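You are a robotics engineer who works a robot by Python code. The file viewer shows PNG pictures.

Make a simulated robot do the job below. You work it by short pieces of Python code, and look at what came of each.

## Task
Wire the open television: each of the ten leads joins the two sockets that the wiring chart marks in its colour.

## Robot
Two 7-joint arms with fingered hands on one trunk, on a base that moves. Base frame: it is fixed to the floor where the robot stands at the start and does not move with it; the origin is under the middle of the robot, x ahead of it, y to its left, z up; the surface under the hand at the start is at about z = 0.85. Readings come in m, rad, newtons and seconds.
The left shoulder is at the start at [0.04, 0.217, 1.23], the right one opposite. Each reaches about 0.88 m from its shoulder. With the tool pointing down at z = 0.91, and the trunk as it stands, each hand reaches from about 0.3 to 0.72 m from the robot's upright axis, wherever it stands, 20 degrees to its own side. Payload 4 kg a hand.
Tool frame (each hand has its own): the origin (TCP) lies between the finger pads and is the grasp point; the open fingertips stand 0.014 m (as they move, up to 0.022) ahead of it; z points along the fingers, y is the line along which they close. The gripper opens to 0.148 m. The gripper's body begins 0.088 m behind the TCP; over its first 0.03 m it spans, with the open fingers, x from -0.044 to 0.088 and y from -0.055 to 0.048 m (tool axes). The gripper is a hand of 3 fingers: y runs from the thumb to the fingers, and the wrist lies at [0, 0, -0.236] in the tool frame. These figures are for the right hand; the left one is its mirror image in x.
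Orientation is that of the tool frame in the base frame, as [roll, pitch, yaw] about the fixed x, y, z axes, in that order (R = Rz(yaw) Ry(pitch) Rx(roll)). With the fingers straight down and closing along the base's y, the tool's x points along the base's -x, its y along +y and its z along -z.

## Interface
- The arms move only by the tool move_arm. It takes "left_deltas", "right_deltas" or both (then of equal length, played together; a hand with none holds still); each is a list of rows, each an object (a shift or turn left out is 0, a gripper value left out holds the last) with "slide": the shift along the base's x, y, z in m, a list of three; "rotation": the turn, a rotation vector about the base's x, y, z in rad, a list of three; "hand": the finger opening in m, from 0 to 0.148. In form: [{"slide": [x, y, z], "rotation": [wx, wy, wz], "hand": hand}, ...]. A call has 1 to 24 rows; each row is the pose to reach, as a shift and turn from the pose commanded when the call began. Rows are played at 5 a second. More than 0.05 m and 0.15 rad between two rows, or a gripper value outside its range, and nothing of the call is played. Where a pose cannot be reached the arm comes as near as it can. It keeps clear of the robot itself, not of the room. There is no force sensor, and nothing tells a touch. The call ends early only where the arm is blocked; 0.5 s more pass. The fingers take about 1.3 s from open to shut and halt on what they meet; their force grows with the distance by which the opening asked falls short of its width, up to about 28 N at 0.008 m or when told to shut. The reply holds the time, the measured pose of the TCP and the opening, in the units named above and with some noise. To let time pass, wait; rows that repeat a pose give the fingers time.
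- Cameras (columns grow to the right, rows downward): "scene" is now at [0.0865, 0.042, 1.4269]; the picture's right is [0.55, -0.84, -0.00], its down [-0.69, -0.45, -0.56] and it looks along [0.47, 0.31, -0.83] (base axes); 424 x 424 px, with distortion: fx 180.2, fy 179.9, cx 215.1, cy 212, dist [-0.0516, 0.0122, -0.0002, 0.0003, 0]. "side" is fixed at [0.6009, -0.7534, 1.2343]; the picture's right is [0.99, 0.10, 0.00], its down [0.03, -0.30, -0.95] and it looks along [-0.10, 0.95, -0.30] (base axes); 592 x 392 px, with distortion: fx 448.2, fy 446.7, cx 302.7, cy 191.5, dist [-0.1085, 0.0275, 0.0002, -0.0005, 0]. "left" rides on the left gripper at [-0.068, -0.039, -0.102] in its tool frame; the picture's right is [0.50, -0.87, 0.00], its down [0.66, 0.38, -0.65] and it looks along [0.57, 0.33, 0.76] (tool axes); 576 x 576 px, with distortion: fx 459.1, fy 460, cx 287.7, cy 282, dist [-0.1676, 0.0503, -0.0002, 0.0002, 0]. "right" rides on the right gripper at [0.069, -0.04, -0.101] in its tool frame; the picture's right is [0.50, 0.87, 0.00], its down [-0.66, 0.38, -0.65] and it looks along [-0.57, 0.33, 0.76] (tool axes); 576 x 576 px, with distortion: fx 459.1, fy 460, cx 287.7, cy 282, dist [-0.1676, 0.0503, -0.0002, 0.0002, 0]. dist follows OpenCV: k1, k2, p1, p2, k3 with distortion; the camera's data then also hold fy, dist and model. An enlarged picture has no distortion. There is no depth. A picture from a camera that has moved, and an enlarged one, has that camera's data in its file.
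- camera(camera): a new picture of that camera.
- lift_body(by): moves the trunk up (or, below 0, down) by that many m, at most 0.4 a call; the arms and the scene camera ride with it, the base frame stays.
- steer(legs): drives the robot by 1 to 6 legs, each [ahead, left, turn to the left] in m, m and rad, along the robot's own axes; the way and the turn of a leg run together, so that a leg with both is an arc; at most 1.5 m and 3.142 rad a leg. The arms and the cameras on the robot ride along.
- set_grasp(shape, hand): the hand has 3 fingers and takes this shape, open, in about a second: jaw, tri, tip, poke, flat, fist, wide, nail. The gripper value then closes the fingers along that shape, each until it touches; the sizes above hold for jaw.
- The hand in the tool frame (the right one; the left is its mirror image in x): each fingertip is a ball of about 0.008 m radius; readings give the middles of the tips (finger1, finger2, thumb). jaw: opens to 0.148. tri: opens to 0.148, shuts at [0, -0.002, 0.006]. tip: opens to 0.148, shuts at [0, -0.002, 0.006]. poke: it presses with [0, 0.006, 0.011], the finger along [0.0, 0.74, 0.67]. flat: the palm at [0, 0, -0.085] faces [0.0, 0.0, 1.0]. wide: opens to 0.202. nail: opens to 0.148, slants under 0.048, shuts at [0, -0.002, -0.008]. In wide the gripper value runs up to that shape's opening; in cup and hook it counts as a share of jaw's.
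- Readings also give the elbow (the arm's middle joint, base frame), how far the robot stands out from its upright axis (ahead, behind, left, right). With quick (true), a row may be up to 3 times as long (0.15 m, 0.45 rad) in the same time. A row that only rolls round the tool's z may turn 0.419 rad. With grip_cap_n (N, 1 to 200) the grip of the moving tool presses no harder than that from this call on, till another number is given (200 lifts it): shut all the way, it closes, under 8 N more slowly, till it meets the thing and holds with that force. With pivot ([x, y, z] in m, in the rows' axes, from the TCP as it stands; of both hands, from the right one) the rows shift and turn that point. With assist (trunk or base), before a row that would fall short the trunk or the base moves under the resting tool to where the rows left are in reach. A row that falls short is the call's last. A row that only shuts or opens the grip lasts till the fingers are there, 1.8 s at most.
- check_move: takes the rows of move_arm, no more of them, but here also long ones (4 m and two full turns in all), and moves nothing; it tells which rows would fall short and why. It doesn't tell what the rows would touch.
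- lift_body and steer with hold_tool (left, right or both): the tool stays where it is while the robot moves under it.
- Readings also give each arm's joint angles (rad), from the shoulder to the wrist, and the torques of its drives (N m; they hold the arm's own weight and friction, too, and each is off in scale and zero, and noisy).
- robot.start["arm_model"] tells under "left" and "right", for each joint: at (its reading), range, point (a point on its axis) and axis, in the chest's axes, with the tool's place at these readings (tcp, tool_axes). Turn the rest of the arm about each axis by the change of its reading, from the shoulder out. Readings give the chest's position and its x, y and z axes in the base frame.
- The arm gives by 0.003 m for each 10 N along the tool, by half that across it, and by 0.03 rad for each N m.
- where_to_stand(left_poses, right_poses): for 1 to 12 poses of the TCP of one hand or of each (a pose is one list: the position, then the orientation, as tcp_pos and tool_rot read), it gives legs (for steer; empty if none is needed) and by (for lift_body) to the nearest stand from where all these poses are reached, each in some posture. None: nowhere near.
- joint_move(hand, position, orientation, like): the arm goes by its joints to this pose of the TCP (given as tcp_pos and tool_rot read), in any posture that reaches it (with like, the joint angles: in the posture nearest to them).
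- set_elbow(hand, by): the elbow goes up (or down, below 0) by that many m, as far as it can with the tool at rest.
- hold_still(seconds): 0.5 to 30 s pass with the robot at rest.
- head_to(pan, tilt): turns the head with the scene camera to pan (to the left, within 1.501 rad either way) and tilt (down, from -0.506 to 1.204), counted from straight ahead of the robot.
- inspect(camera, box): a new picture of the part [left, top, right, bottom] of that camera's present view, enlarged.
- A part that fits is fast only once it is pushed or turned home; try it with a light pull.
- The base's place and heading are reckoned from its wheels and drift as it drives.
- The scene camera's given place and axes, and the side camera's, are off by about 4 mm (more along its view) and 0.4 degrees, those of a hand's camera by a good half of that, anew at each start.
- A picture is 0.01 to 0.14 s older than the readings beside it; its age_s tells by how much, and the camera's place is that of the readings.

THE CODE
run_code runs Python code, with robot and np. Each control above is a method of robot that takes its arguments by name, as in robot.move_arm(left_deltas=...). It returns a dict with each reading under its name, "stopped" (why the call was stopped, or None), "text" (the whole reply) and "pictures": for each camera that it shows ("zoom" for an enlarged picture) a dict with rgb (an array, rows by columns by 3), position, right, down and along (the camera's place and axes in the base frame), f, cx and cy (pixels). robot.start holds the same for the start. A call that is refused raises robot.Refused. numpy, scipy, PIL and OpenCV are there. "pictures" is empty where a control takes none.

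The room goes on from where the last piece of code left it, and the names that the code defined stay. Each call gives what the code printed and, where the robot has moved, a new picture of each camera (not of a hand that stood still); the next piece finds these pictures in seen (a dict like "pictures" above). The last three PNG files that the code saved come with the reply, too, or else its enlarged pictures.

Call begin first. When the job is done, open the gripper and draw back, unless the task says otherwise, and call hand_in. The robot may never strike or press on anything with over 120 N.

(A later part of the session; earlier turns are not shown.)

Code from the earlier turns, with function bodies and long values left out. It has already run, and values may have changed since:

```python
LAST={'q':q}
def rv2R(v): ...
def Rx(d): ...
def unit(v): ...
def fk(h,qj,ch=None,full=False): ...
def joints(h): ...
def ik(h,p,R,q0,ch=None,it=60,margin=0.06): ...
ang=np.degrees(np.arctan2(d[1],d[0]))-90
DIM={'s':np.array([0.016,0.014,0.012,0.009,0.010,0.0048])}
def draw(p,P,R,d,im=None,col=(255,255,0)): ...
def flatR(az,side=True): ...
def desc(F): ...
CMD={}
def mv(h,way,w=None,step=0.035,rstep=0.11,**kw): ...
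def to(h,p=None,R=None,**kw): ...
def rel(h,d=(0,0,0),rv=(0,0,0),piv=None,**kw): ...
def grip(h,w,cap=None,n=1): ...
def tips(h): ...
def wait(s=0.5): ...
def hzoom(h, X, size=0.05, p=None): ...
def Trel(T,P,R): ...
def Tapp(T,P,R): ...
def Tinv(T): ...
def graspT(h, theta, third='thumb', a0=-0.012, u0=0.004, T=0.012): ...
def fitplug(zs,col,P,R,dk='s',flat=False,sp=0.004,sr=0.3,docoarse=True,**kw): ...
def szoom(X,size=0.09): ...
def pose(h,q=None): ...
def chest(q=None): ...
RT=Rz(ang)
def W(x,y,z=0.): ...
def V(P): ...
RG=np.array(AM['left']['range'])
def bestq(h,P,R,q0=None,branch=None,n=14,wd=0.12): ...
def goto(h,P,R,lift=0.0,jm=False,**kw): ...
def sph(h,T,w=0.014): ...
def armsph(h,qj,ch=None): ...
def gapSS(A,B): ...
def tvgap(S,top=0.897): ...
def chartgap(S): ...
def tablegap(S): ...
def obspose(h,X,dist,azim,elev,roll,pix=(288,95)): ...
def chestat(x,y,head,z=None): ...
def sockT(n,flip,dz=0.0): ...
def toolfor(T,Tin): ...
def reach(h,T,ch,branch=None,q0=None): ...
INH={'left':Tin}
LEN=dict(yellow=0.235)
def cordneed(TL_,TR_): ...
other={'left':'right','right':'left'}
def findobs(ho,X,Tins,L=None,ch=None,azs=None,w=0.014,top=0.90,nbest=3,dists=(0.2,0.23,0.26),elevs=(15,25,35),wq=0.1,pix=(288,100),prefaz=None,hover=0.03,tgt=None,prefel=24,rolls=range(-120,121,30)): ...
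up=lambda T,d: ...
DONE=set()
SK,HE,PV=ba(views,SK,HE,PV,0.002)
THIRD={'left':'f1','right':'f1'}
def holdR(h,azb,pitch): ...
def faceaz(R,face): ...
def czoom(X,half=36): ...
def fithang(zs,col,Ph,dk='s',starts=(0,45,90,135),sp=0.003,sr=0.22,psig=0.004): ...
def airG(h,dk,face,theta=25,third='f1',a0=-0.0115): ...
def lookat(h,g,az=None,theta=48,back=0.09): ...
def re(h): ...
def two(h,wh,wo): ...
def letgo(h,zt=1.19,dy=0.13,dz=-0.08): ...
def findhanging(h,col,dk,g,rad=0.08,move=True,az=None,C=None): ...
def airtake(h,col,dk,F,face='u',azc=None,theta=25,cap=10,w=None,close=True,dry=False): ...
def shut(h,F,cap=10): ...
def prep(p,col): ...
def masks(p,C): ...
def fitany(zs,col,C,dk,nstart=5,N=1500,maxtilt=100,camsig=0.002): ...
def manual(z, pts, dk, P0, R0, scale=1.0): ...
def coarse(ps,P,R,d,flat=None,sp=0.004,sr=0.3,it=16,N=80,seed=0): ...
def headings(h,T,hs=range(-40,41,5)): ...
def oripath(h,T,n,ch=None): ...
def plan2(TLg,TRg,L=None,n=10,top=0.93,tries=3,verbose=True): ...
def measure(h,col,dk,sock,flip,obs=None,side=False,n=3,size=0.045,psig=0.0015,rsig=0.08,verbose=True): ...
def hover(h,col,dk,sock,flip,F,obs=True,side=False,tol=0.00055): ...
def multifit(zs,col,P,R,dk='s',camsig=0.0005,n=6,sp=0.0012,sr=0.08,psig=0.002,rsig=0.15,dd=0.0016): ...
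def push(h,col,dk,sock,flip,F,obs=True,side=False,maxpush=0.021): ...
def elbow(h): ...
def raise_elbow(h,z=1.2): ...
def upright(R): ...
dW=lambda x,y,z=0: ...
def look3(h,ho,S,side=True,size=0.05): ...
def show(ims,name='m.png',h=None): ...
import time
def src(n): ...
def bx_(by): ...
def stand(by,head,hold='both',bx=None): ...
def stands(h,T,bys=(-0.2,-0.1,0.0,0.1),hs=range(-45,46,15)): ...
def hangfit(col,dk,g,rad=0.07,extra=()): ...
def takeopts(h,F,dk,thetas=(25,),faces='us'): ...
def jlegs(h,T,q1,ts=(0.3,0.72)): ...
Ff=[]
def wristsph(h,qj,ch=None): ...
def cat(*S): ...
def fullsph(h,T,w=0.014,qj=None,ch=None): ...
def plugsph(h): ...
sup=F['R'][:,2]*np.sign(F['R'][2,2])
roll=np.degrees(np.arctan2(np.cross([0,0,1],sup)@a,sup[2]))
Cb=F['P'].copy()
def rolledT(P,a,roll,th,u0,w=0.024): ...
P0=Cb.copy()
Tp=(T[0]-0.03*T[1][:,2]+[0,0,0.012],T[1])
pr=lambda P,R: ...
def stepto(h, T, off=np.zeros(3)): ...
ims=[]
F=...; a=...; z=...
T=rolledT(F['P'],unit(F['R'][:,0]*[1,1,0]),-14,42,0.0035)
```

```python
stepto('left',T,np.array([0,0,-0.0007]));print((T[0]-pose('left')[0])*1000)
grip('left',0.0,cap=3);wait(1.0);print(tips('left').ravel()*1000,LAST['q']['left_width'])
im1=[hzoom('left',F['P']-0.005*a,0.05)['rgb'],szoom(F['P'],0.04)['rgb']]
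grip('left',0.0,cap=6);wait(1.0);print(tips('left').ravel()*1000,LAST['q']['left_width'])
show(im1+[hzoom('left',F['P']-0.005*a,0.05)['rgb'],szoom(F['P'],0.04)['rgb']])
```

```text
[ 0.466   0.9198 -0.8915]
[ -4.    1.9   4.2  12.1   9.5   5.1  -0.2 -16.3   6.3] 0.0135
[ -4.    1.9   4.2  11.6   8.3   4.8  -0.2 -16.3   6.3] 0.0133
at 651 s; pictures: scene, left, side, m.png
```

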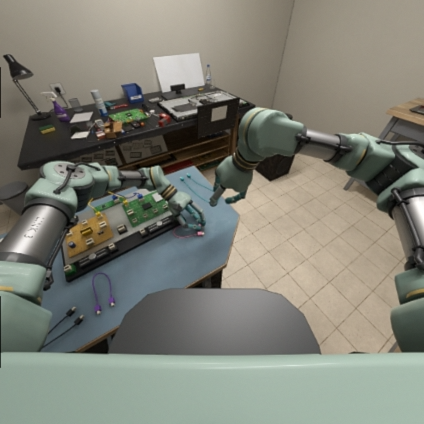

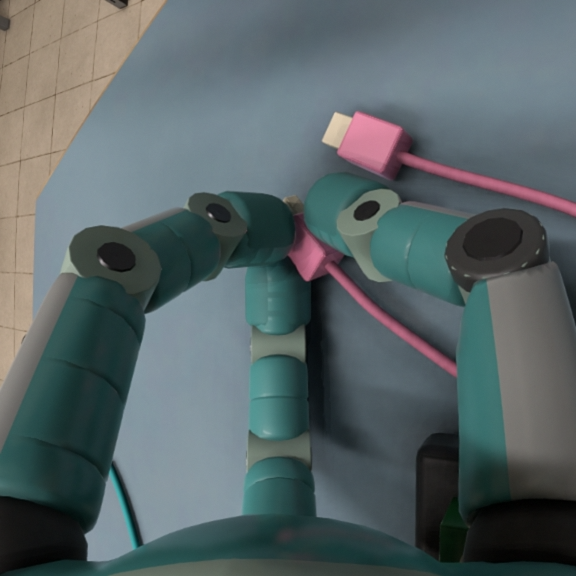

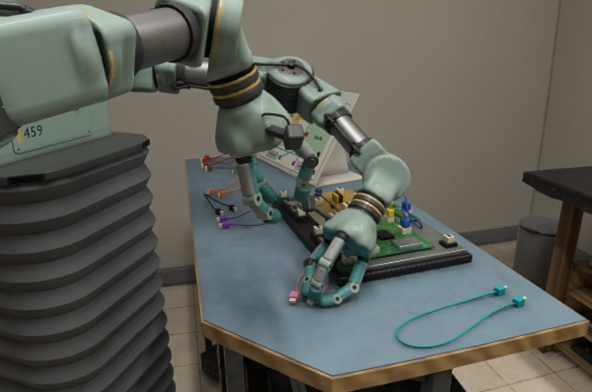

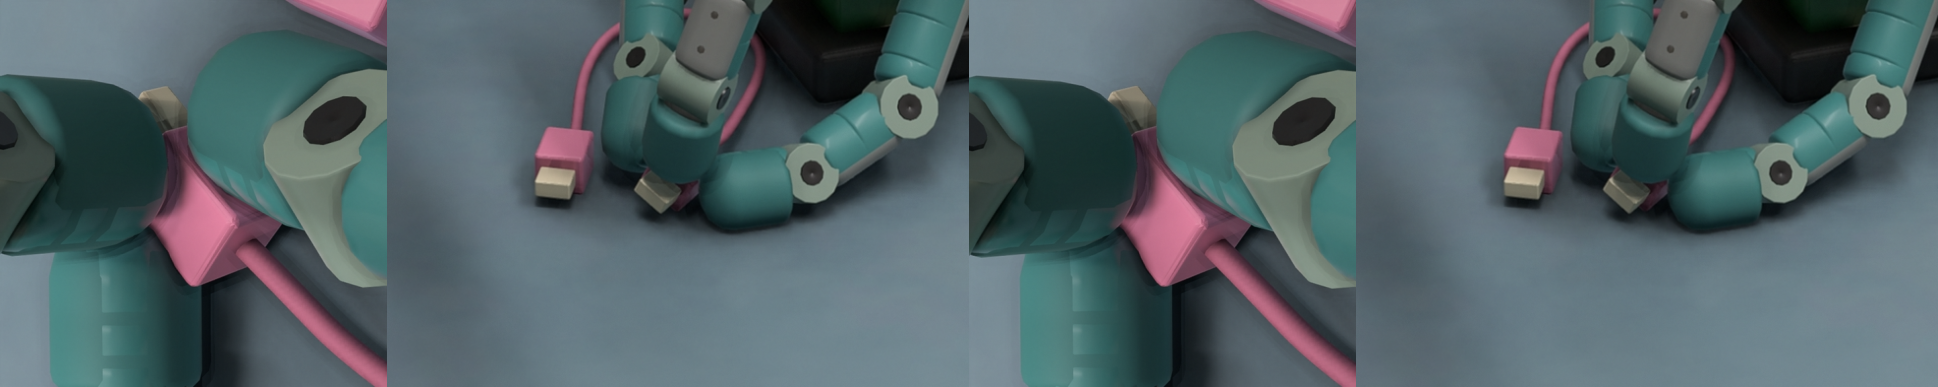

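```python
grip('left',0.022,cap=6);wait(1.0)
rel('left',np.array([0,0,0.03])-0.012*a,verbose=False);wait(0.5)
P1=W(0.420,-0.344,0.8562);R1=flatR(250+ang)@Rx(90)
z=szoom(P1,0.04);z2=hzoom('left',P1,0.07)
F=fitplug([z2],'pink',P1,R1,'s',sp=0.005,sr=0.2,prior=lambda P,R:np.r_[(P[2]-0.8562)/0.0005,R[2,0]/0.03,R[2,1]/0.05],camsig=1e-5);print(desc(F),V(F['P']))
show([draw(z2,F['P'],F['R'],DIM['s']),z['rgb']])
def flatT(h,F,th,face,dk='s',a0=-0.010,u0=0.003):
    a=unit(F['R'][:,0]*[1,1,0]);upv=np.array([0,0,1.]);Rv=np.stack([a,upv,np.cross(a,upv)],1)
    return Tapp((F['P'],Rv),*graspT(h,th,'f1',a0=a0,u0=u0,T=DIM[dk][1] if face=='s' else DIM[dk][2]))
print(DIM)
for th in (35,42):
    T=flatT('left',F,th,'s',u0=0.0028);S_=sph('left',T,0.024);print(th,tablegap(S_),tvgap(S_),reach('left',T,chest())[0],gapSS(fullsph('left',T),fullsph('right',CMD['right'])))
```

```text
P [ 0.5222 -0.138   0.8568] az -95.0 el -0.3 u [-0.992  0.088 -0.086] inl 56/104 med 0.136 [ 0.4169 -0.3433  0.8568]
{'s': array([0.016 , 0.013 , 0.012 , 0.008 , 0.0097, 0.005 ]), 'l': array([0.016 , 0.0195, 0.0118, 0.008 , 0.016 , 0.006 ])}
35 0.00034181958445789196 0.0008802999447477169 0.4811723877972982 0.11640673244683118
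42 0.0005117221552223272 0.00643630886298781 0.3125093442083817 0.11062863699538072
at 654 s; pictures: scene, left, side, m.png
```

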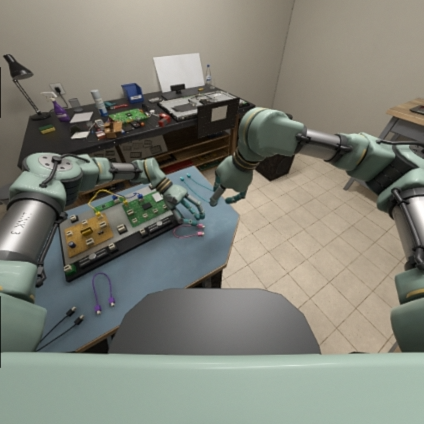

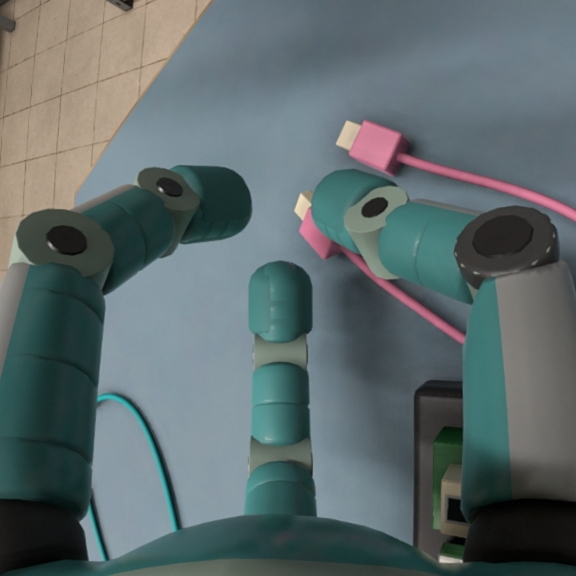

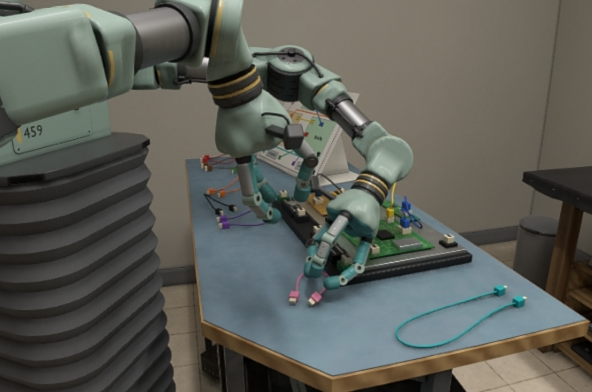

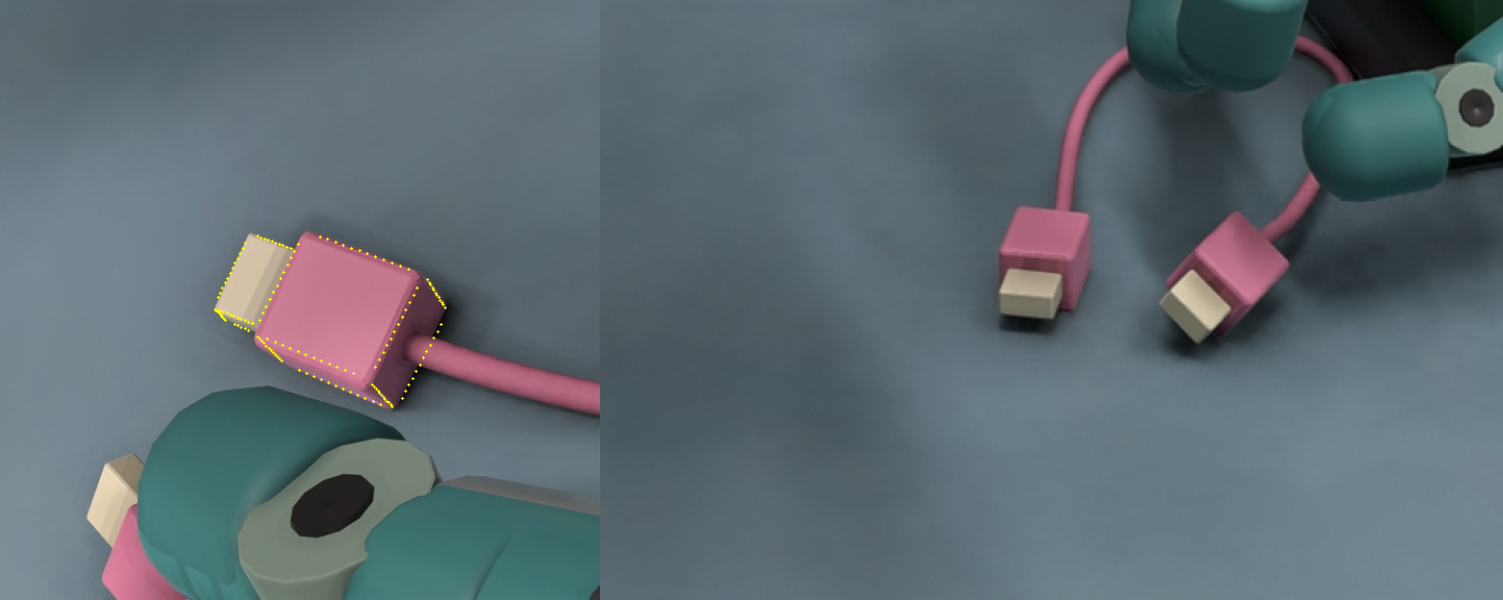

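```python
def flatservo(h,col,dk,F,th,face,a0=-0.010,u0=0.002,backs=(0.012,0.004,0.0)):
    z0=0.8502+(DIM[dk][2] if face=='s' else DIM[dk][1])/2
    pr=lambda P,R:np.r_[(P[2]-z0)/0.0005,R[2,0]/0.03,R[2,1 if face=='s' else 2]/0.05]
    ims=[]
    for k,back in enumerate(list(backs)+[0.0,0.0]):
        a=unit(F['R'][:,0]*[1,1,0]);T=flatT(h,F,th,face,dk,a0,u0)
        if k>=len(backs):
            e=T[0]-pose(h)[0];print('  err',(e*1000).round(1))
            if np.linalg.norm(e)<0.0012:break
        d=stepto(h,T,np.array([0,0,back])-0.4*back*a*(th<70))
        z=hzoom(h,F['P']-0.005*a,0.05)
        c=[fitplug([z],col,F['P'],F['R'],dk,sp=s,sr=0.06,prior=pr,camsig=1e-5) for s in ((0.003,0.001) if k==0 else (0.0012,))]
        F=max(c,key=lambda f:f['inl']);print(desc(F),(d*1000).round(1))
        ims.append(draw(z,F['P'],F['R'],DIM[dk]))
        if F['inl']<35:F['ok']=False;F['ims']=ims;return F
    F['ok']=True;F['ims']=ims;return F
T=flatT('left',F,38,'s',u0=0.002)
mv('left',[(T[0]+[0,0,0.03]-0.01*F['R'][:,0],T[1])],verbose=False)
F=flatservo('left','pink','s',F,38,'s')
if F['ok']:
    grip('left',0.0065,cap=6);wait(1.0);print(tips('left').ravel()*1000,LAST['q']['left_width'])
    grip('left',0.0065,cap=14);wait(1.0);print(tips('left').ravel()*1000,LAST['q']['left_width'])
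    INH['left']=Trel(pose('left'),F['P'],F['R'])
show(F['ims'][-2:]+[hzoom('left',F['P'],0.05)['rgb'],szoom(F['P'],0.04)['rgb']])
```

```text
P [ 0.5236 -0.1398  0.8561] az -96.5 el -0.1 u [-0.993  0.113  0.015] inl 69/80 med 0.057 [  0.9  -4.8 -19.5]
P [ 0.5233 -0.1401  0.8554] az -96.2 el -0.1 u [-0.994  0.108  0.004] inl 71/87 med 0.050 [ 1.3 -5.8 -6.4]
P [ 0.5237 -0.1383  0.8564] az -96.1 el -0.5 u [-0.994  0.107  0.001] inl 75/93 med 0.061 [-0.  -0.8 -6.1]
  err [ 1.5  1.8 -1.5]
P [ 0.5237 -0.1393  0.856 ] az -96.0 el -0.5 u [-0.995  0.104 -0.001] inl 75/92 med 0.059 [ 1.5  1.8 -1.5]
  err [-0.4 -0.6 -0.7]
[ -4.8   3.    2.2  11.1   9.4   6.7  -0.6 -14.1   4.7] 0.0127
[ -1.9   1.    0.1  12.2   7.9   6.   -0.1 -13.4   5.7] 0.0119
at 665 s; pictures: scene, left, side, m.png
```

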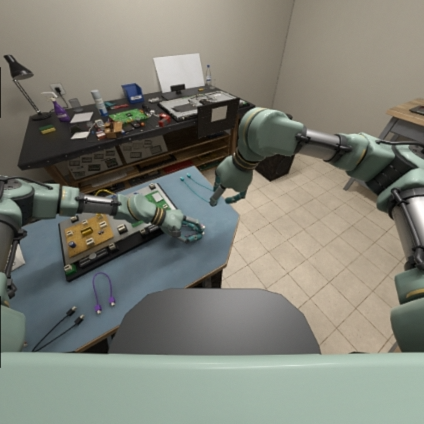

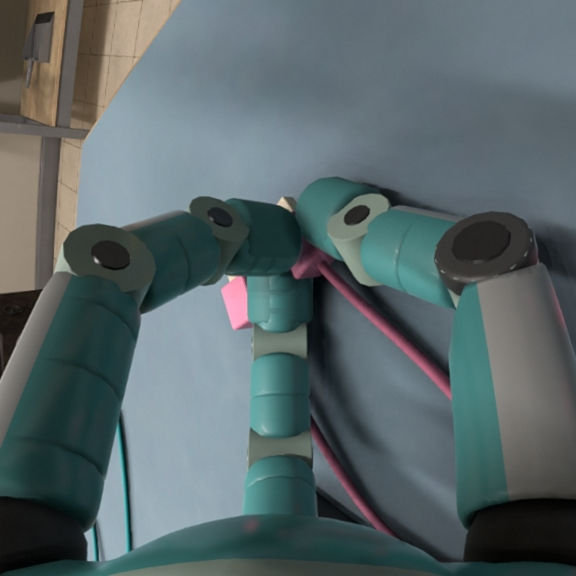

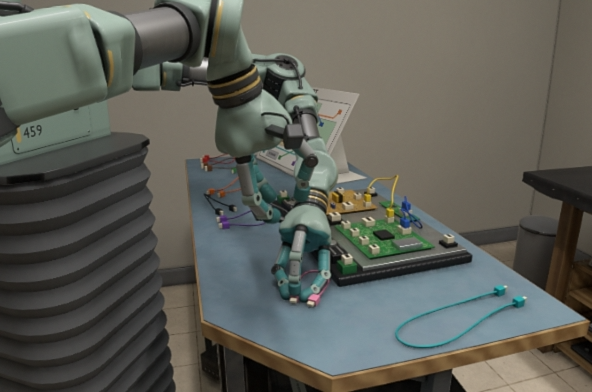

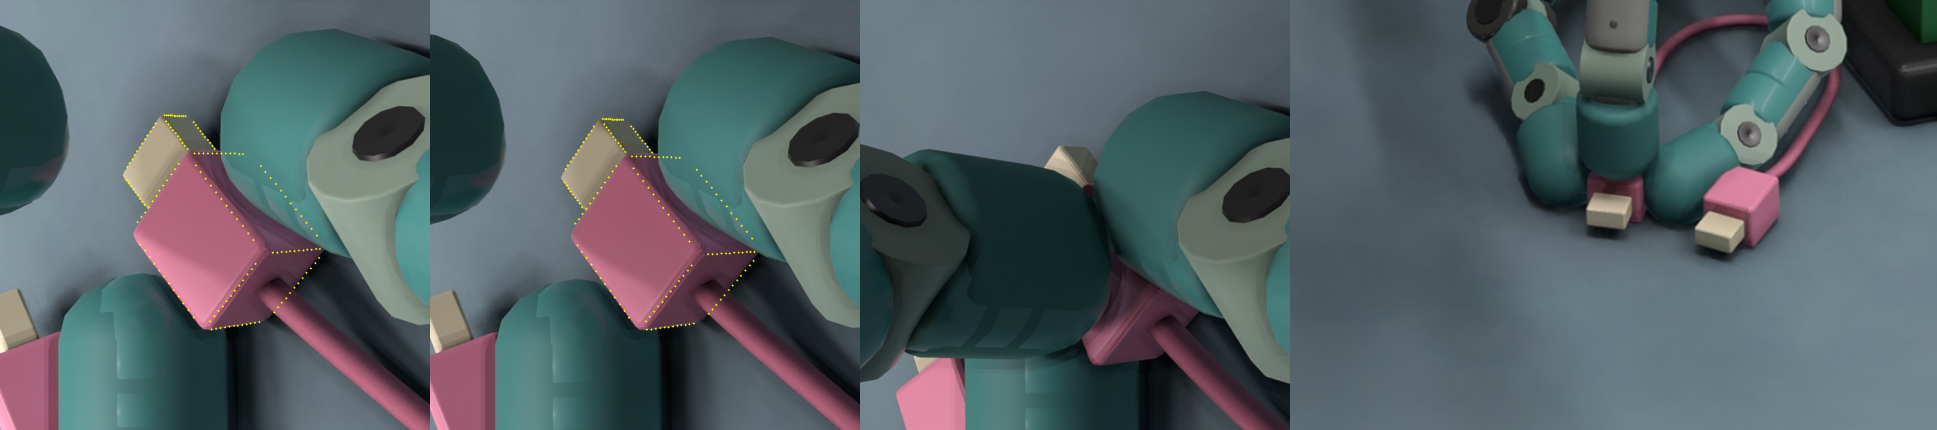

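```python
grip('left',0.0065,cap=10);THIRD['left']='f1'
rel('right',dW(-0.08,-0.10,0.08),verbose=False)
rel('left',(0,0,0.03),verbose=False);wait(0.5)
def held(h,size=0.04):
    P,R=Tapp(pose(h),*INH[h]);z=hzoom(h,P-0.008*R[:,0],size);return draw(z,P,R,DIM[DK[h]])
DK={'left':'s','right':'s'}
i1=held('left')
rel('left',dW(0.0,0.0,0.15),verbose=False)
Th=(W(0.42,-0.31,1.24),holdR('left',45,0))
print(goto('left',*Th),joints('left'));wait(3)
i2=held('left');show([i1,i2],'c.png',h=400)
def takeopts(h,F,dk,thetas=(25,),faces='us'):
    ho=other[h];B=cat(fullsph(ho,CMD[ho]),plugsph(ho))
    for face in faces:
      for th in thetas:
       for fl in (0,1):
        R=F['R']@np.diag([1,-1,-1.]) if fl else F['R']
        T=Tapp((F['P'],R),*airG(h,dk,face,th));m,qj=reach(h,T,chest())
        if m>0:
            c,q1=bestq(h,*T)
            print(face,th,'az',round(faceaz(R,face)%360),'cost %.2f margin %.2f gap %.3f'%(c,m,gapSS(fullsph(h,T,0.036,qj if q1 is None else q1),B)))
F=hangfit('pink','s',W(0.44,-0.29,1.03));takeopts('right',F,'s',thetas=(25,35))
```

```text
left at [ 0.5112 -0.106   1.2367] err mm [ 0.2  0.4 -3.3] deg [-0.1  0.1  0. ] w 0.0121
True [ 1.723  0.908 -1.716  1.707 -0.185  1.114  2.267]
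P(tv) [ 0.4202 -0.3008  1.0144] saz -156.8 a [-0.177 -0.088 -0.98 ] inl 131/237 med 0.119 u az 293 s az 203
u 25 az 293 cost 1.96 margin 0.10 gap 0.012
u 25 az 113 cost 1.48 margin 0.15 gap -0.030
u 35 az 113 cost 1.89 margin 0.09 gap 0.011
s 25 az 203 cost 0.16 margin 0.55 gap -0.047
s 35 az 203 cost 0.14 margin 0.62 gap -0.014
at 677 s; pictures: scene, right, left, side, c.png, m.png
```

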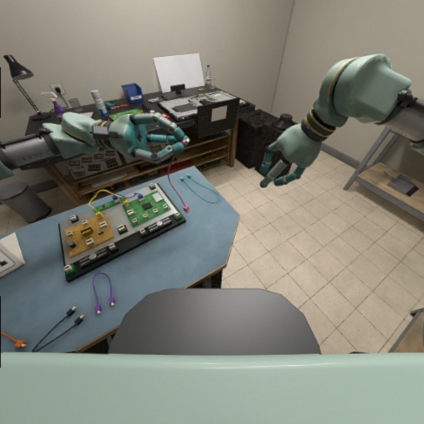

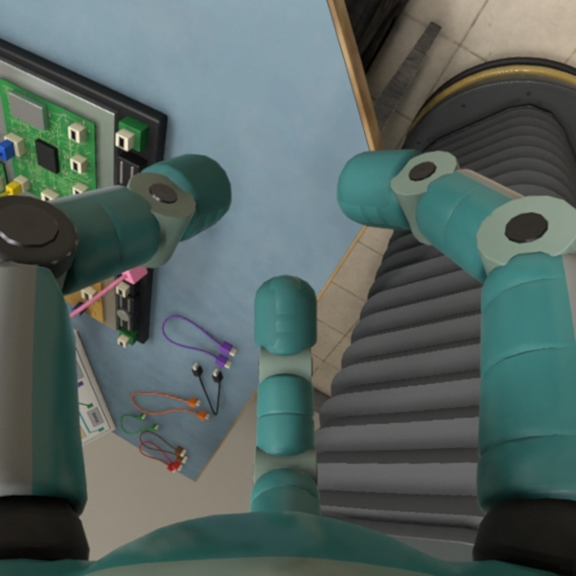

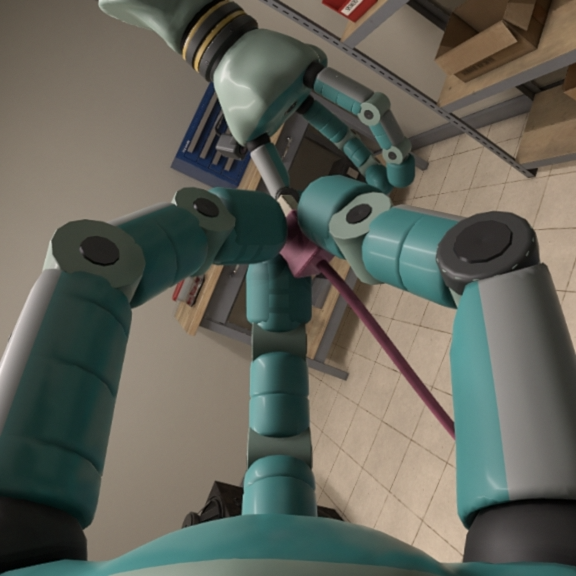

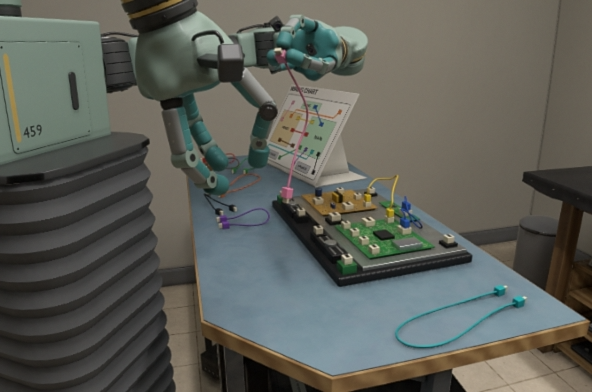

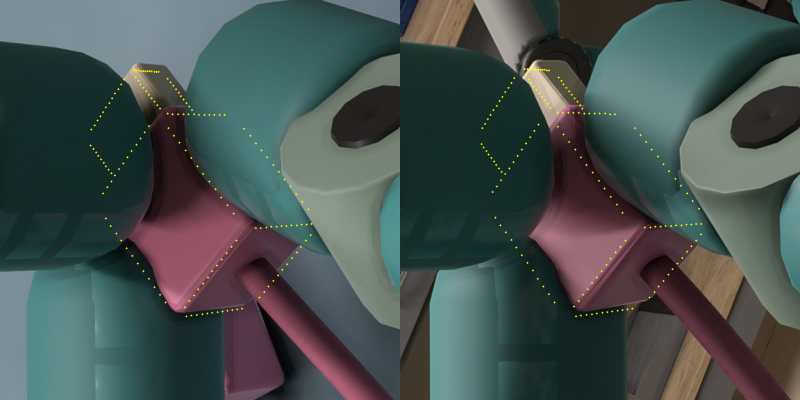

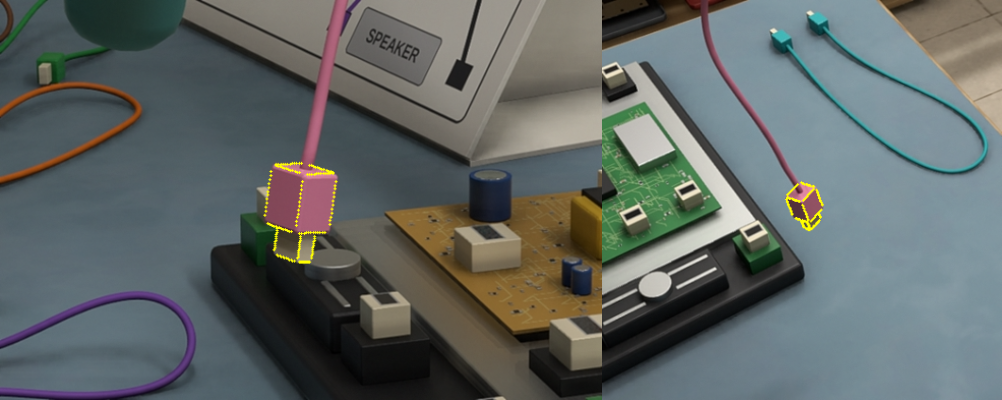

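```python
print(tips('left').ravel()*1000)
Th=(W(0.41,-0.31,1.24),holdR('left',18,-5))
print(goto('left',*Th),joints('left'));wait(3)
F=hangfit('pink','s',W(0.44,-0.29,1.03));takeopts('right',F,'s',thetas=(25,32))
for fl in (0,1):
    T=toolfor(sockT('pinkB',fl),INH['left']);print(fl,RT.T@T[1][:,2])
    if (RT.T@T[1][:,2])[0]>0:TiL=T;flL=fl
stands('left',TiL,bys=(-0.1,0.0,0.1),hs=(-45,-30,-15,0,15))
```

```text
[ -6.4   3.4   2.5  12.1   7.5   5.9   0.4 -13.6   5.9]
left at [ 0.5026 -0.1104  1.2391] err mm [ 0.6  0.2 -0.9] deg [0.  0.1 0.2] w 0.012
True [ 1.63   0.614 -1.656  1.258 -0.466  1.908  1.967]
P(tv) [ 0.4117 -0.306   1.0153] saz 179.7 a [-0.189 -0.001 -0.982] inl 112/229 med 0.158 u az 270 s az 180
u 25 az 270 cost 0.56 margin 0.29 gap 0.016
u 25 az 90 cost 2.10 margin 0.10 gap -0.022
u 32 az 270 cost 0.60 margin 0.27 gap 0.038
s 25 az 180 cost 0.20 margin 0.54 gap -0.042
s 32 az 180 cost 0.20 margin 0.58 gap -0.021
0 [-0.6055 -0.0026 -0.7959]
1 [ 0.6055  0.0026 -0.7959]
  by -0.1 -45(0.42,1.85) -30(0.28,1.69) -15(0.44,1.44) 0(0.19,1.11)
  by 0.0 -45(0.32,1.85) -30(0.29,1.65) -15(0.40,1.37) 0(0.48,1.01)
  by 0.1 -45(0.29,1.76) -30(0.30,1.51) -15(0.47,1.19) 0(0.21,0.73)
at 682 s; pictures: scene, left, side, m.png
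```

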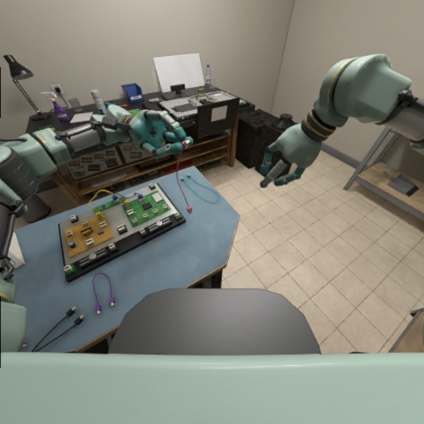

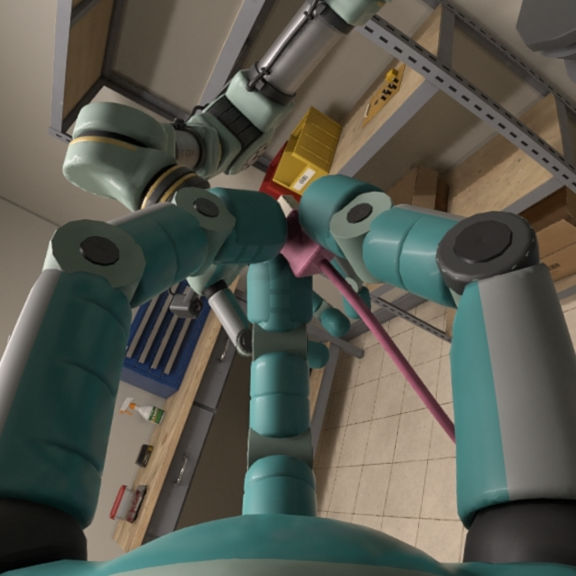

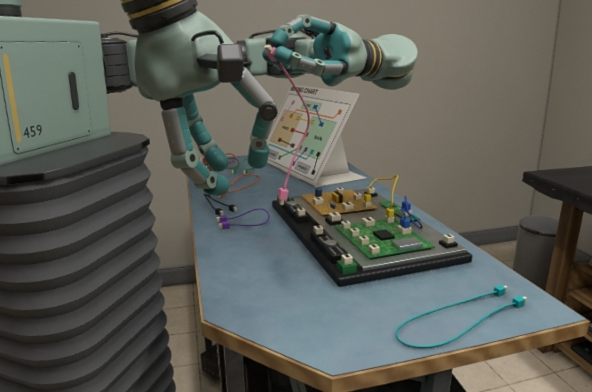

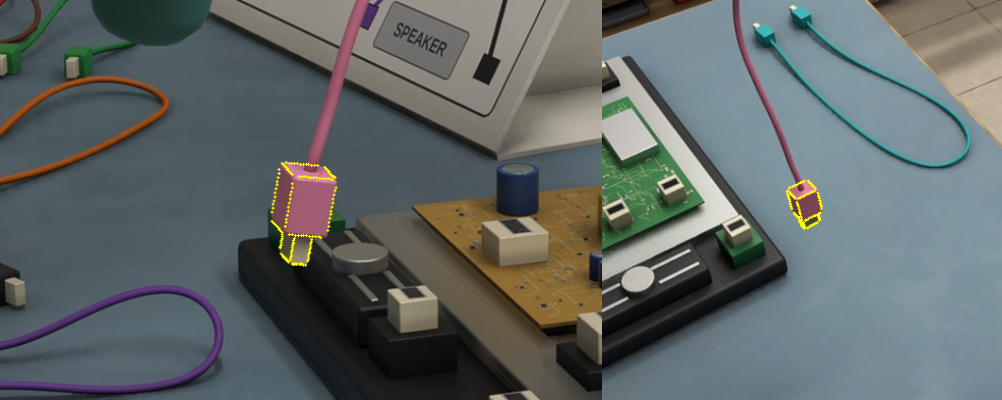

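```python
_airG=airG
U0={'s':0.001,'l':0.002}
def airG(h,dk,face,theta=25,third='f1',a0=-0.0108):
    d=DIM[dk]
    if face=='u':return graspT(h,theta,third,a0=a0,u0=U0[dk],T=d[2])
    P,R=graspT(h,theta,third,a0=a0,u0=0.0005,T=d[1]);M=Rx(90);return M@P,M@R
for f in 'us':print(airG('right','s',f)[0],_airG('right','s',f)[0],np.abs(airG('right','s',f)[1]-_airG('right','s',f)[1]).max())
def pinch(h,dk,face,cap=10):
    T=DIM[dk][2] if face=='u' else DIM[dk][1];w=T-0.0065;GW[h]=w;DK[h]=dk
    grip(h,w,cap=5);wait(1.0);grip(h,w,cap=cap);wait(1.0);print(tips(h).ravel()*1000,LAST['q'][h+'_width'])
GW={'left':0.0065}
F=airtake('right','pink','s',F,face='u',azc=270,theta=28,cap=10,close=False)
print(F and F['ok'])
if F and F['ok']:
    pinch('right','s','u');INH['right']=Tinv(F['G']);F['ims'].append(held('right'))
if F: show(F['ims'][-3:]+[held('left')],h=480)
```

```text
[-0.0128  0.0109  0.    ] [-0.014   0.0084  0.    ] 1.6653345369377348e-16
[-0.0127  0.      0.0106] [-0.0138  0.      0.0082] 1.6653345369377348e-16
face u az 270 tool z [-0.16  0.47 -0.87] hand gap 0.027 tv 0.177
[71, 70, 46, 48] P(tv) [ 0.4127 -0.309   1.0157] saz 179.7 a [-0.226  0.023 -0.974] inl 71/87 med 0.058
P(tv) [ 0.4126 -0.3089  1.0157] saz 179.7 a [-0.223  0.02  -0.975] inl 73/86 med 0.059 d [ -2.3   7.7 -15.7] rv [ 0.1  2.1 -0.1]
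P(tv) [ 0.4121 -0.3076  1.0153] saz 178.8 a [-0.224  0.018 -0.975] inl 63/85 med 0.049 d [-0.5  0.5  0.4] rv [-0.3  0.3 -1.1]
True
[  3.8   1.6   1.4 -11.4   6.8   6.7  -0.2 -12.9   5.4] 0.0121
at 693 s; pictures: scene, right, side, m.png
```

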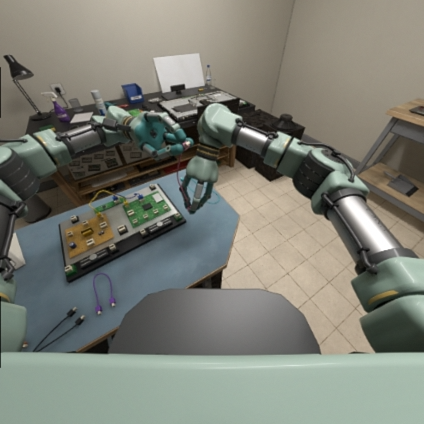

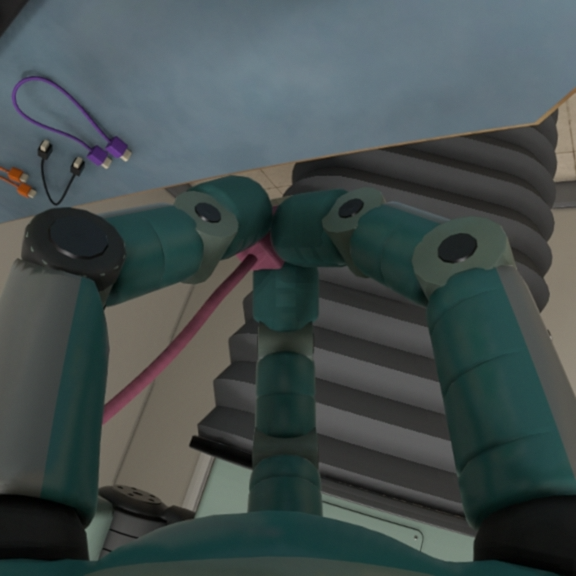

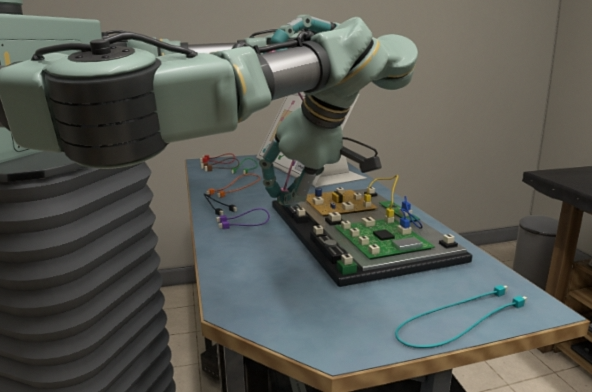

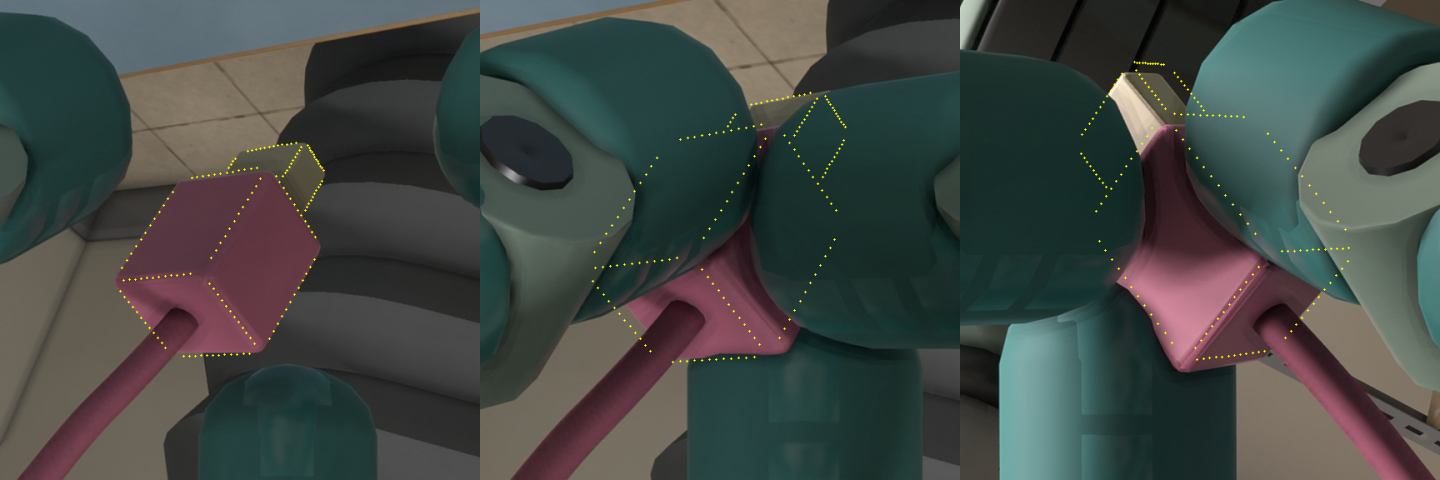

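```python
LEN['pink']=0.235
ch=chestat(bx_(0),0.0,0)
TiL=toolfor(sockT('pinkB',1),INH['left'])
o=findobs('right',SK['pinkB'],TiL,L=0.235,ch=ch,top=0.93)
print(type(o),len(o));print(o[0] if len(o) else None)
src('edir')
```

```text
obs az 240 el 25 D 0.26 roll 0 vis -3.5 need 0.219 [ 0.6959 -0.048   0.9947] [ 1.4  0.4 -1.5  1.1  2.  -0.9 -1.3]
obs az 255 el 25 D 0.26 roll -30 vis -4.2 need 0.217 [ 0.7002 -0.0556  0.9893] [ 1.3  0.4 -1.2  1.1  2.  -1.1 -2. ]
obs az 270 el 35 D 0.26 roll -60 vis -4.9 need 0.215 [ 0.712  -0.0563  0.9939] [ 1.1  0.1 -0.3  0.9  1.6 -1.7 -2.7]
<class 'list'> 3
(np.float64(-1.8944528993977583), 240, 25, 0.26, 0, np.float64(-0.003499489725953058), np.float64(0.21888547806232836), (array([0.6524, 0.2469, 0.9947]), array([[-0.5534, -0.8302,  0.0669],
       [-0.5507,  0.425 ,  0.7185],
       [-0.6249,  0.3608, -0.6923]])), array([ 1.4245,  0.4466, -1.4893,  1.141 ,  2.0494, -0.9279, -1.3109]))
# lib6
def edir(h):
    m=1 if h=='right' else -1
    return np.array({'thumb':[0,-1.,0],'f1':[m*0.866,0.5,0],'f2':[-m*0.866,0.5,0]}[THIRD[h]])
at 693 s; pictures: none, as the robot has not moved
```

```python
o=findobs('right',SK['pinkB'],TiL,L=0.245,ch=ch,top=0.99,elevs=(28,35,42),dists=(0.26,0.28),azs=range(225,286,15),nbest=5)
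```

```text
at 693 s; pictures: none, as the robot has not moved
```

```python
def polysph(pts,r=0.004,ds=0.012):
    pts=np.array([W(*p) for p in pts]);C=[]
    for a,b in zip(pts[:-1],pts[1:]):
        n=max(1,int(np.linalg.norm(b-a)/ds));C+=[a+(b-a)*t/n for t in range(n)]
    C.append(pts[-1]);return np.array(C),np.full(len(C),r)
CORDS={'yellow':polysph([(0.693,-0.047,0.915),(0.70,-0.055,0.96),(0.745,-0.095,0.99),(0.715,-0.135,0.96),(0.693,-0.153,0.915)]),
       'blue':polysph([(0.75,-0.125,0.915),(0.745,-0.135,0.93),(0.75,-0.2,0.885),(0.693,-0.2,0.93),(0.693,-0.215,0.915)])}
def donesph():
    return np.array([SK[k]+[0,0,0.008] for k in DONE]),np.full(len(DONE),0.011)
def raygap(o,X,S,skip=0.0):
    d=X-o;L=np.linalg.norm(d);u=d/L;t=np.clip((S[0]-o)@u,0,L-skip);return (np.linalg.norm(S[0]-o-t[:,None]*u,axis=1)-S[1]).min()
def obs2(ho,sock,Tins,L=None,ch=None,azs=None,elevs=(15,22,30,38),dists=(0.22,0.25,0.28),rolls=range(-120,121,30),nbest=4,w=0.012,pixs=((288,100),),minvis=-0.008,hov=0.004):
    h=other[ho];ch=chest() if ch is None else ch;X=SK[sock]
    azs=azs or (range(180,316,15) if ho=='right' else range(45,181,15))
    m,qi=reach(h,Tins,ch)
    I0=fullsph(h,Tins,w,qi,ch);I=cat(I0,sph(h,up(Tins,0.035),w));Ih=sph(h,up(Tins,0.008+hov),w);Cd=cat(*CORDS.values());D=donesph()
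    c=[]
    for az in azs:
     for el in elevs:
      for ds in dists:
       cp=X+ds*(RT@np.array([np.cos(np.radians(el))*np.cos(np.radians(az)),np.cos(np.radians(el))*np.sin(np.radians(az)),np.sin(np.radians(el))]))
       vis=min(raygap(cp,X+[0,0,hov*0.5],Ih),raygap(cp,X,D)+0.002)
       if vis<minvis:continue
       for rl in rolls:
        for px in pixs:
          T=obspose(ho,X,ds,az,el,rl,px);S_=sph(ho,T,w)
          if L:S_=cat(S_,(np.array([T[0]+T[1]@(INH[ho][0]+0.003*INH[ho][1][:,0])]),np.array([0.009])))
          g=gapSS(S_,I);tv=min(tvgap(S_,0.9),gapSS(S_,D),tablegap(S_),chartgap(S_));cg=gapSS(S_,Cd)
          need=cordneed(*((Tins,T) if h=='left' else (T,Tins))) if L else 0
          if g<0.012 or tv<0.012 or (L and need>L-0.005):continue
          sc=-min(vis,0.002)*500+abs(el-24)*0.02+(ds-0.22)*5+max(0,0.008-cg)*80+max(0,0.03-g)*30+(max(0,need-(L-0.04))*25 if L else 0)
          c.append([sc,az,el,ds,rl,vis,g,cg,need,T])
    c.sort(key=lambda r:r[0]);out=[];q0=joints(ho)
    for r in c[:60]:
        T=r[-1];qj,ok=ik(ho,T[0],T[1],q0,ch,it=40)
        if not ok or np.sign(qj[5])!=np.sign(q0[5]):
            m,qj=reach(ho,T,ch)
            if qj is None:continue
        m=np.minimum(qj-RG[:,0],RG[:,1]-qj).min();g=gapSS(fullsph(ho,T,w,qj,ch),I)
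        if m<0.15 or g<0.01 or abs(qj[5])<0.35 or qj[3]<0.5:continue
        out.append([r[0]+0.1*np.abs(qj-q0).sum()+max(0,0.4-m)*2]+r[1:]+[qj])
        if len(out)>=14:break
    out.sort(key=lambda r:r[0])
    for r in out[:nbest]:print('sc %.2f az %d el %d D %.2f roll %d vis %.1f gap %.3f cord %.3f need %.3f'%(r[0],*r[1:5],r[5]*1000,*r[6:9]),V(r[9][0]).round(3),r[10].round(1))
    return [r[9] for r in out[:nbest]]
t0=time.time();O=obs2('right','pinkB',TiL,L=0.24,ch=ch);print(time.time()-t0)
```

```text
34.74794960021973
at 693 s; pictures: none, as the robot has not moved
```

```python
def vismap(h,sock,Tins,hov=0.004):
    X=SK[sock];Ih=sph(h,up(Tins,0.008+hov),0.012);azs=range(0,360,15)
    print('   ',' '.join('%4d'%a for a in azs))
    for el in (10,18,26,34,45):
        print('%3d'%el,' '.join('%4.0f'%(1000*raygap(X+0.25*(RT@np.array([np.cos(np.radians(el))*np.cos(np.radians(az)),np.cos(np.radians(el))*np.sin(np.radians(az)),np.sin(np.radians(el))])),X+[0,0,hov/2],Ih)) for az in azs))
vismap('left','pinkB',TiL)
X=SK['pinkB'];I=cat(fullsph('left',TiL,0.012,reach('left',TiL,ch)[1],ch),sph('left',up(TiL,0.035),0.012))
for az in (240,255,270,285):
  for el in (22,30):
    for rl in (-60,-30,0,30):
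        T=obspose('right',X,0.26,az,el,rl,(288,100));S_=sph('right',T,0.012)
        print(az,el,rl,V(T[0]).round(3),'g %.3f tv %.3f done %.3f cord %.3f need %.3f'%(gapSS(S_,I),tvgap(S_,0.9),gapSS(S_,donesph()),gapSS(S_,cat(*CORDS.values())),cordneed(TiL,T)))
```

```text
0   15   30   45   60   75   90  105  120  135  150  165  180  195  210  225  240  255  270  285  300  315  330  345
 10   12   12   12   12   12   11   10   10    8    5    2   -1   -2    0    3    7    9   10   10   11   12   12   12   12
 18   12   12   12   12   11    9    8    7    8    4    0   -3   -8   -2    2    6    8    8    9   10   11   12   12   12
 26   12   12   12   11    9    7    5    5    5    4   -3   -5   -9   -3    1    5    6    6    6    8    9   11   12   12
 34   12   12   11    9    7    5    3    2    2    3   -7   -5  -10   -3    1    4    3    3    4    5    7    9   10   12
 45   11   11    9    6    4    1   -1   -3   -2    0    0   -4  -14   -3    2    0   -1   -1    0    2    4    6    8   10
240 22 -60 [ 0.657 -0.041  0.969] g -0.010 tv 0.039 done 0.043 cord 0.023 need 0.228
240 22 -30 [ 0.674 -0.043  0.984] g -0.030 tv 0.062 done 0.052 cord 0.014 need 0.220
240 22 0 [ 0.693 -0.052  0.989] g -0.035 tv 0.071 done 0.057 cord 0.004 need 0.221
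240 22 30 [ 0.711 -0.065  0.984] g -0.010 tv 0.062 done 0.054 cord -0.009 need 0.230
240 30 -60 [ 0.662 -0.031  0.985] g -0.034 tv 0.062 done 0.056 cord 0.031 need 0.221
240 30 -30 [ 0.68  -0.032  0.999] g -0.026 tv 0.078 done 0.066 cord 0.028 need 0.214
240 30 0 [ 0.7   -0.04   1.004] g -0.021 tv 0.087 done 0.072 cord 0.018 need 0.216
240 30 30 [ 0.718 -0.054  0.999] g -0.036 tv 0.078 done 0.068 cord 0.001 need 0.225
255 22 -60 [ 0.682 -0.062  0.969] g 0.000 tv 0.039 done 0.035 cord 0.002 need 0.226
255 22 -30 [ 0.699 -0.06   0.984] g -0.045 tv 0.062 done 0.048 cord 0.002 need 0.219
255 22 0 [ 0.72  -0.064  0.989] g -0.006 tv 0.071 done 0.057 cord -0.010 need 0.220
255 22 30 [ 0.741 -0.071  0.984] g 0.007 tv 0.062 done 0.049 cord -0.001 need 0.229
255 30 -60 [ 0.685 -0.051  0.985] g -0.016 tv 0.062 done 0.049 cord 0.006 need 0.219
255 30 -30 [ 0.702 -0.047  0.999] g -0.044 tv 0.078 done 0.063 cord 0.015 need 0.213
255 30 0 [ 0.724 -0.05   1.004] g -0.013 tv 0.087 done 0.074 cord 0.009 need 0.215
255 30 30 [ 0.744 -0.058  0.999] g -0.012 tv 0.078 done 0.072 cord -0.002 need 0.224
270 22 -60 [ 0.712 -0.076  0.969] g 0.000 tv 0.039 done 0.028 cord -0.011 need 0.223
270 22 -30 [ 0.728 -0.07   0.984] g -0.018 tv 0.062 done 0.055 cord -0.009 need 0.218
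270 22 0 [ 0.75  -0.067  0.989] g 0.022 tv 0.071 done 0.072 cord -0.005 need 0.219
270 22 30 [ 0.771 -0.07   0.984] g 0.034 tv 0.063 done 0.063 cord -0.002 need 0.228
270 30 -60 [ 0.712 -0.064  0.985] g -0.023 tv 0.062 done 0.054 cord -0.007 need 0.218
270 30 -30 [ 0.728 -0.056  0.999] g -0.028 tv 0.078 done 0.068 cord 0.003 need 0.213
270 30 0 [ 0.75  -0.054  1.004] g 0.011 tv 0.087 done 0.082 cord 0.013 need 0.214
270 30 30 [ 0.771 -0.056  0.999] g 0.018 tv 0.078 done 0.082 cord 0.019 need 0.223
285 22 -60 [ 0.744 -0.081  0.969] g 0.019 tv 0.039 done 0.025 cord -0.012 need 0.222
285 22 -30 [ 0.758 -0.071  0.984] g 0.012 tv 0.062 done 0.049 cord 0.002 need 0.217
285 22 0 [ 0.779 -0.064  0.989] g 0.050 tv 0.072 done 0.070 cord 0.001 need 0.218
285 22 30 [ 0.8   -0.06   0.984] g 0.063 tv 0.069 done 0.083 cord 0.020 need 0.227
285 30 -60 [ 0.742 -0.07   0.985] g -0.003 tv 0.062 done 0.048 cord 0.000 need 0.217
285 30 -30 [ 0.755 -0.059  0.999] g -0.001 tv 0.078 done 0.072 cord -0.005 need 0.212
285 30 0 [ 0.775 -0.05   1.004] g 0.040 tv 0.087 done 0.091 cord 0.010 need 0.213
285 30 30 [ 0.797 -0.047  0.999] g 0.048 tv 0.083 done 0.103 cord 0.032 need 0.222
at 693 s; pictures: none, as the robot has not moved
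```

```python
def shoulder(h,ch):
    return ch[0]+ch[1]@np.array([0.0347,0.2144*(1 if h=='left' else -1),0.0])
def obs2(ho,sock,Tins,L=None,ch=None,azs=None,elevs=(15,22,30,38),dists=(0.21,0.25,0.29),rolls=range(-120,121,24),nbest=4,w=0.012,pixs=((288,90),(130,95),(445,95)),minvis=-0.002,hov=0.004,ming=0.012):
    h=other[ho];ch=chest() if ch is None else ch;X=SK[sock]
    azs=azs or (range(180,316,15) if ho=='right' else range(45,181,15))
    m,qi=reach(h,Tins,ch)
    if qi is None:print('inserter out of reach');return []
    I0=fullsph(h,Tins,w,qi,ch);I=cat(I0,sph(h,up(Tins,0.03),w));Ih=sph(h,up(Tins,0.008+hov),w);Cd=cat(*CORDS.values());D=donesph();sh=shoulder(ho,ch)
    D2=(np.array([SK[k]+[0,0,0.008] for k in DONE if k!=sock]),np.full(len([k for k in DONE if k!=sock]),0.009))
    c=[]
    for az in azs:
     for el in elevs:
      for ds in dists:
       cp=X+ds*(RT@np.array([np.cos(np.radians(el))*np.cos(np.radians(az)),np.cos(np.radians(el))*np.sin(np.radians(az)),np.sin(np.radians(el))]))
       vis=min(raygap(cp,X+[0,0,hov*0.5],Ih),raygap(cp,X,D2))
       if vis<minvis:continue
       for rl in rolls:
        for px in pixs:
          T=obspose(ho,X,ds,az,el,rl,px)
          if np.linalg.norm(T[0]-0.236*T[1][:,2]-sh)>0.635:continue
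          need=cordneed(*((Tins,T) if h=='left' else (T,Tins))) if L else 0
          if L and need>L-0.005:continue
          S_=sph(ho,T,w);S_=cat(S_,(np.array([T[0]-0.236*T[1][:,2]]),np.array([0.06])))
          if L:S_=cat(S_,(np.array([T[0]+T[1]@(INH[ho][0]+0.003*INH[ho][1][:,0])]),np.array([0.009])))
          g=gapSS(S_,I)
          if g<ming:continue
          tv=min(tvgap(S_,0.9),gapSS(S_,D),tablegap(S_),chartgap(S_));cg=gapSS(S_,Cd)
          if tv<0.012:continue
          sc=-min(vis,0.004)*300+abs(el-22)*0.02+(ds-0.22)*5+max(0,0.008-cg)*80+max(0,0.03-g)*30+(max(0,need-(L-0.04))*25 if L else 0)+0.15*(px[0]!=288)
          c.append([sc,az,el,ds,rl,vis,g,cg,need,T,px])
    c.sort(key=lambda r:r[0]);out=[];q0=joints(ho);print(len(c),'candidates')
    for r in c[:50]:
        T=r[9];qj,ok=ik(ho,T[0],T[1],q0,ch,it=40)
        if not ok or np.sign(qj[5])!=np.sign(q0[5]):
            qs=np.array([1.4,0.45,-1.45,1.2,2.0,-1.1,-1.3]) if ho=='right' else np.array([1.4,0.45,-1.45,1.2,-2.0,1.1,1.3])
            qj,ok=ik(ho,T[0],T[1],qs,ch,it=40)
            if not ok or np.sign(qj[5])!=np.sign(q0[5]):continue
        m=np.minimum(qj-RG[:,0],RG[:,1]-qj).min();g=gapSS(fullsph(ho,T,w,qj,ch),I)
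        if m<0.15 or g<ming-0.002 or abs(qj[5])<0.35 or qj[3]<0.5:continue
        r[6]=g;out.append([r[0]+0.1*np.abs(qj-q0).sum()+max(0,0.4-m)*2]+r[1:]+[qj])
        if len(out)>=14:break
    out.sort(key=lambda r:r[0])
    for r in out[:nbest]:print('sc %.2f az %d el %d D %.2f roll %d vis %.1f gap %.3f cord %.3f need %.3f'%(r[0],*r[1:5],r[5]*1000,*r[6:9]),r[10],V(r[9][0]).round(3),r[11].round(1))
    return [r[9] for r in out[:nbest]]
for by,hd in ((0.0,0),(0.0,-12)):
    t0=time.time();O=obs2('right','pinkB',TiL,L=0.25,ch=chestat(bx_(by),by,hd));print(by,hd,time.time()-t0)
```

```text
2 candidates
0.0 0 1.907123327255249
0 candidates
0.0 -12 1.5711932182312012
at 693 s; pictures: none, as the robot has not moved
```

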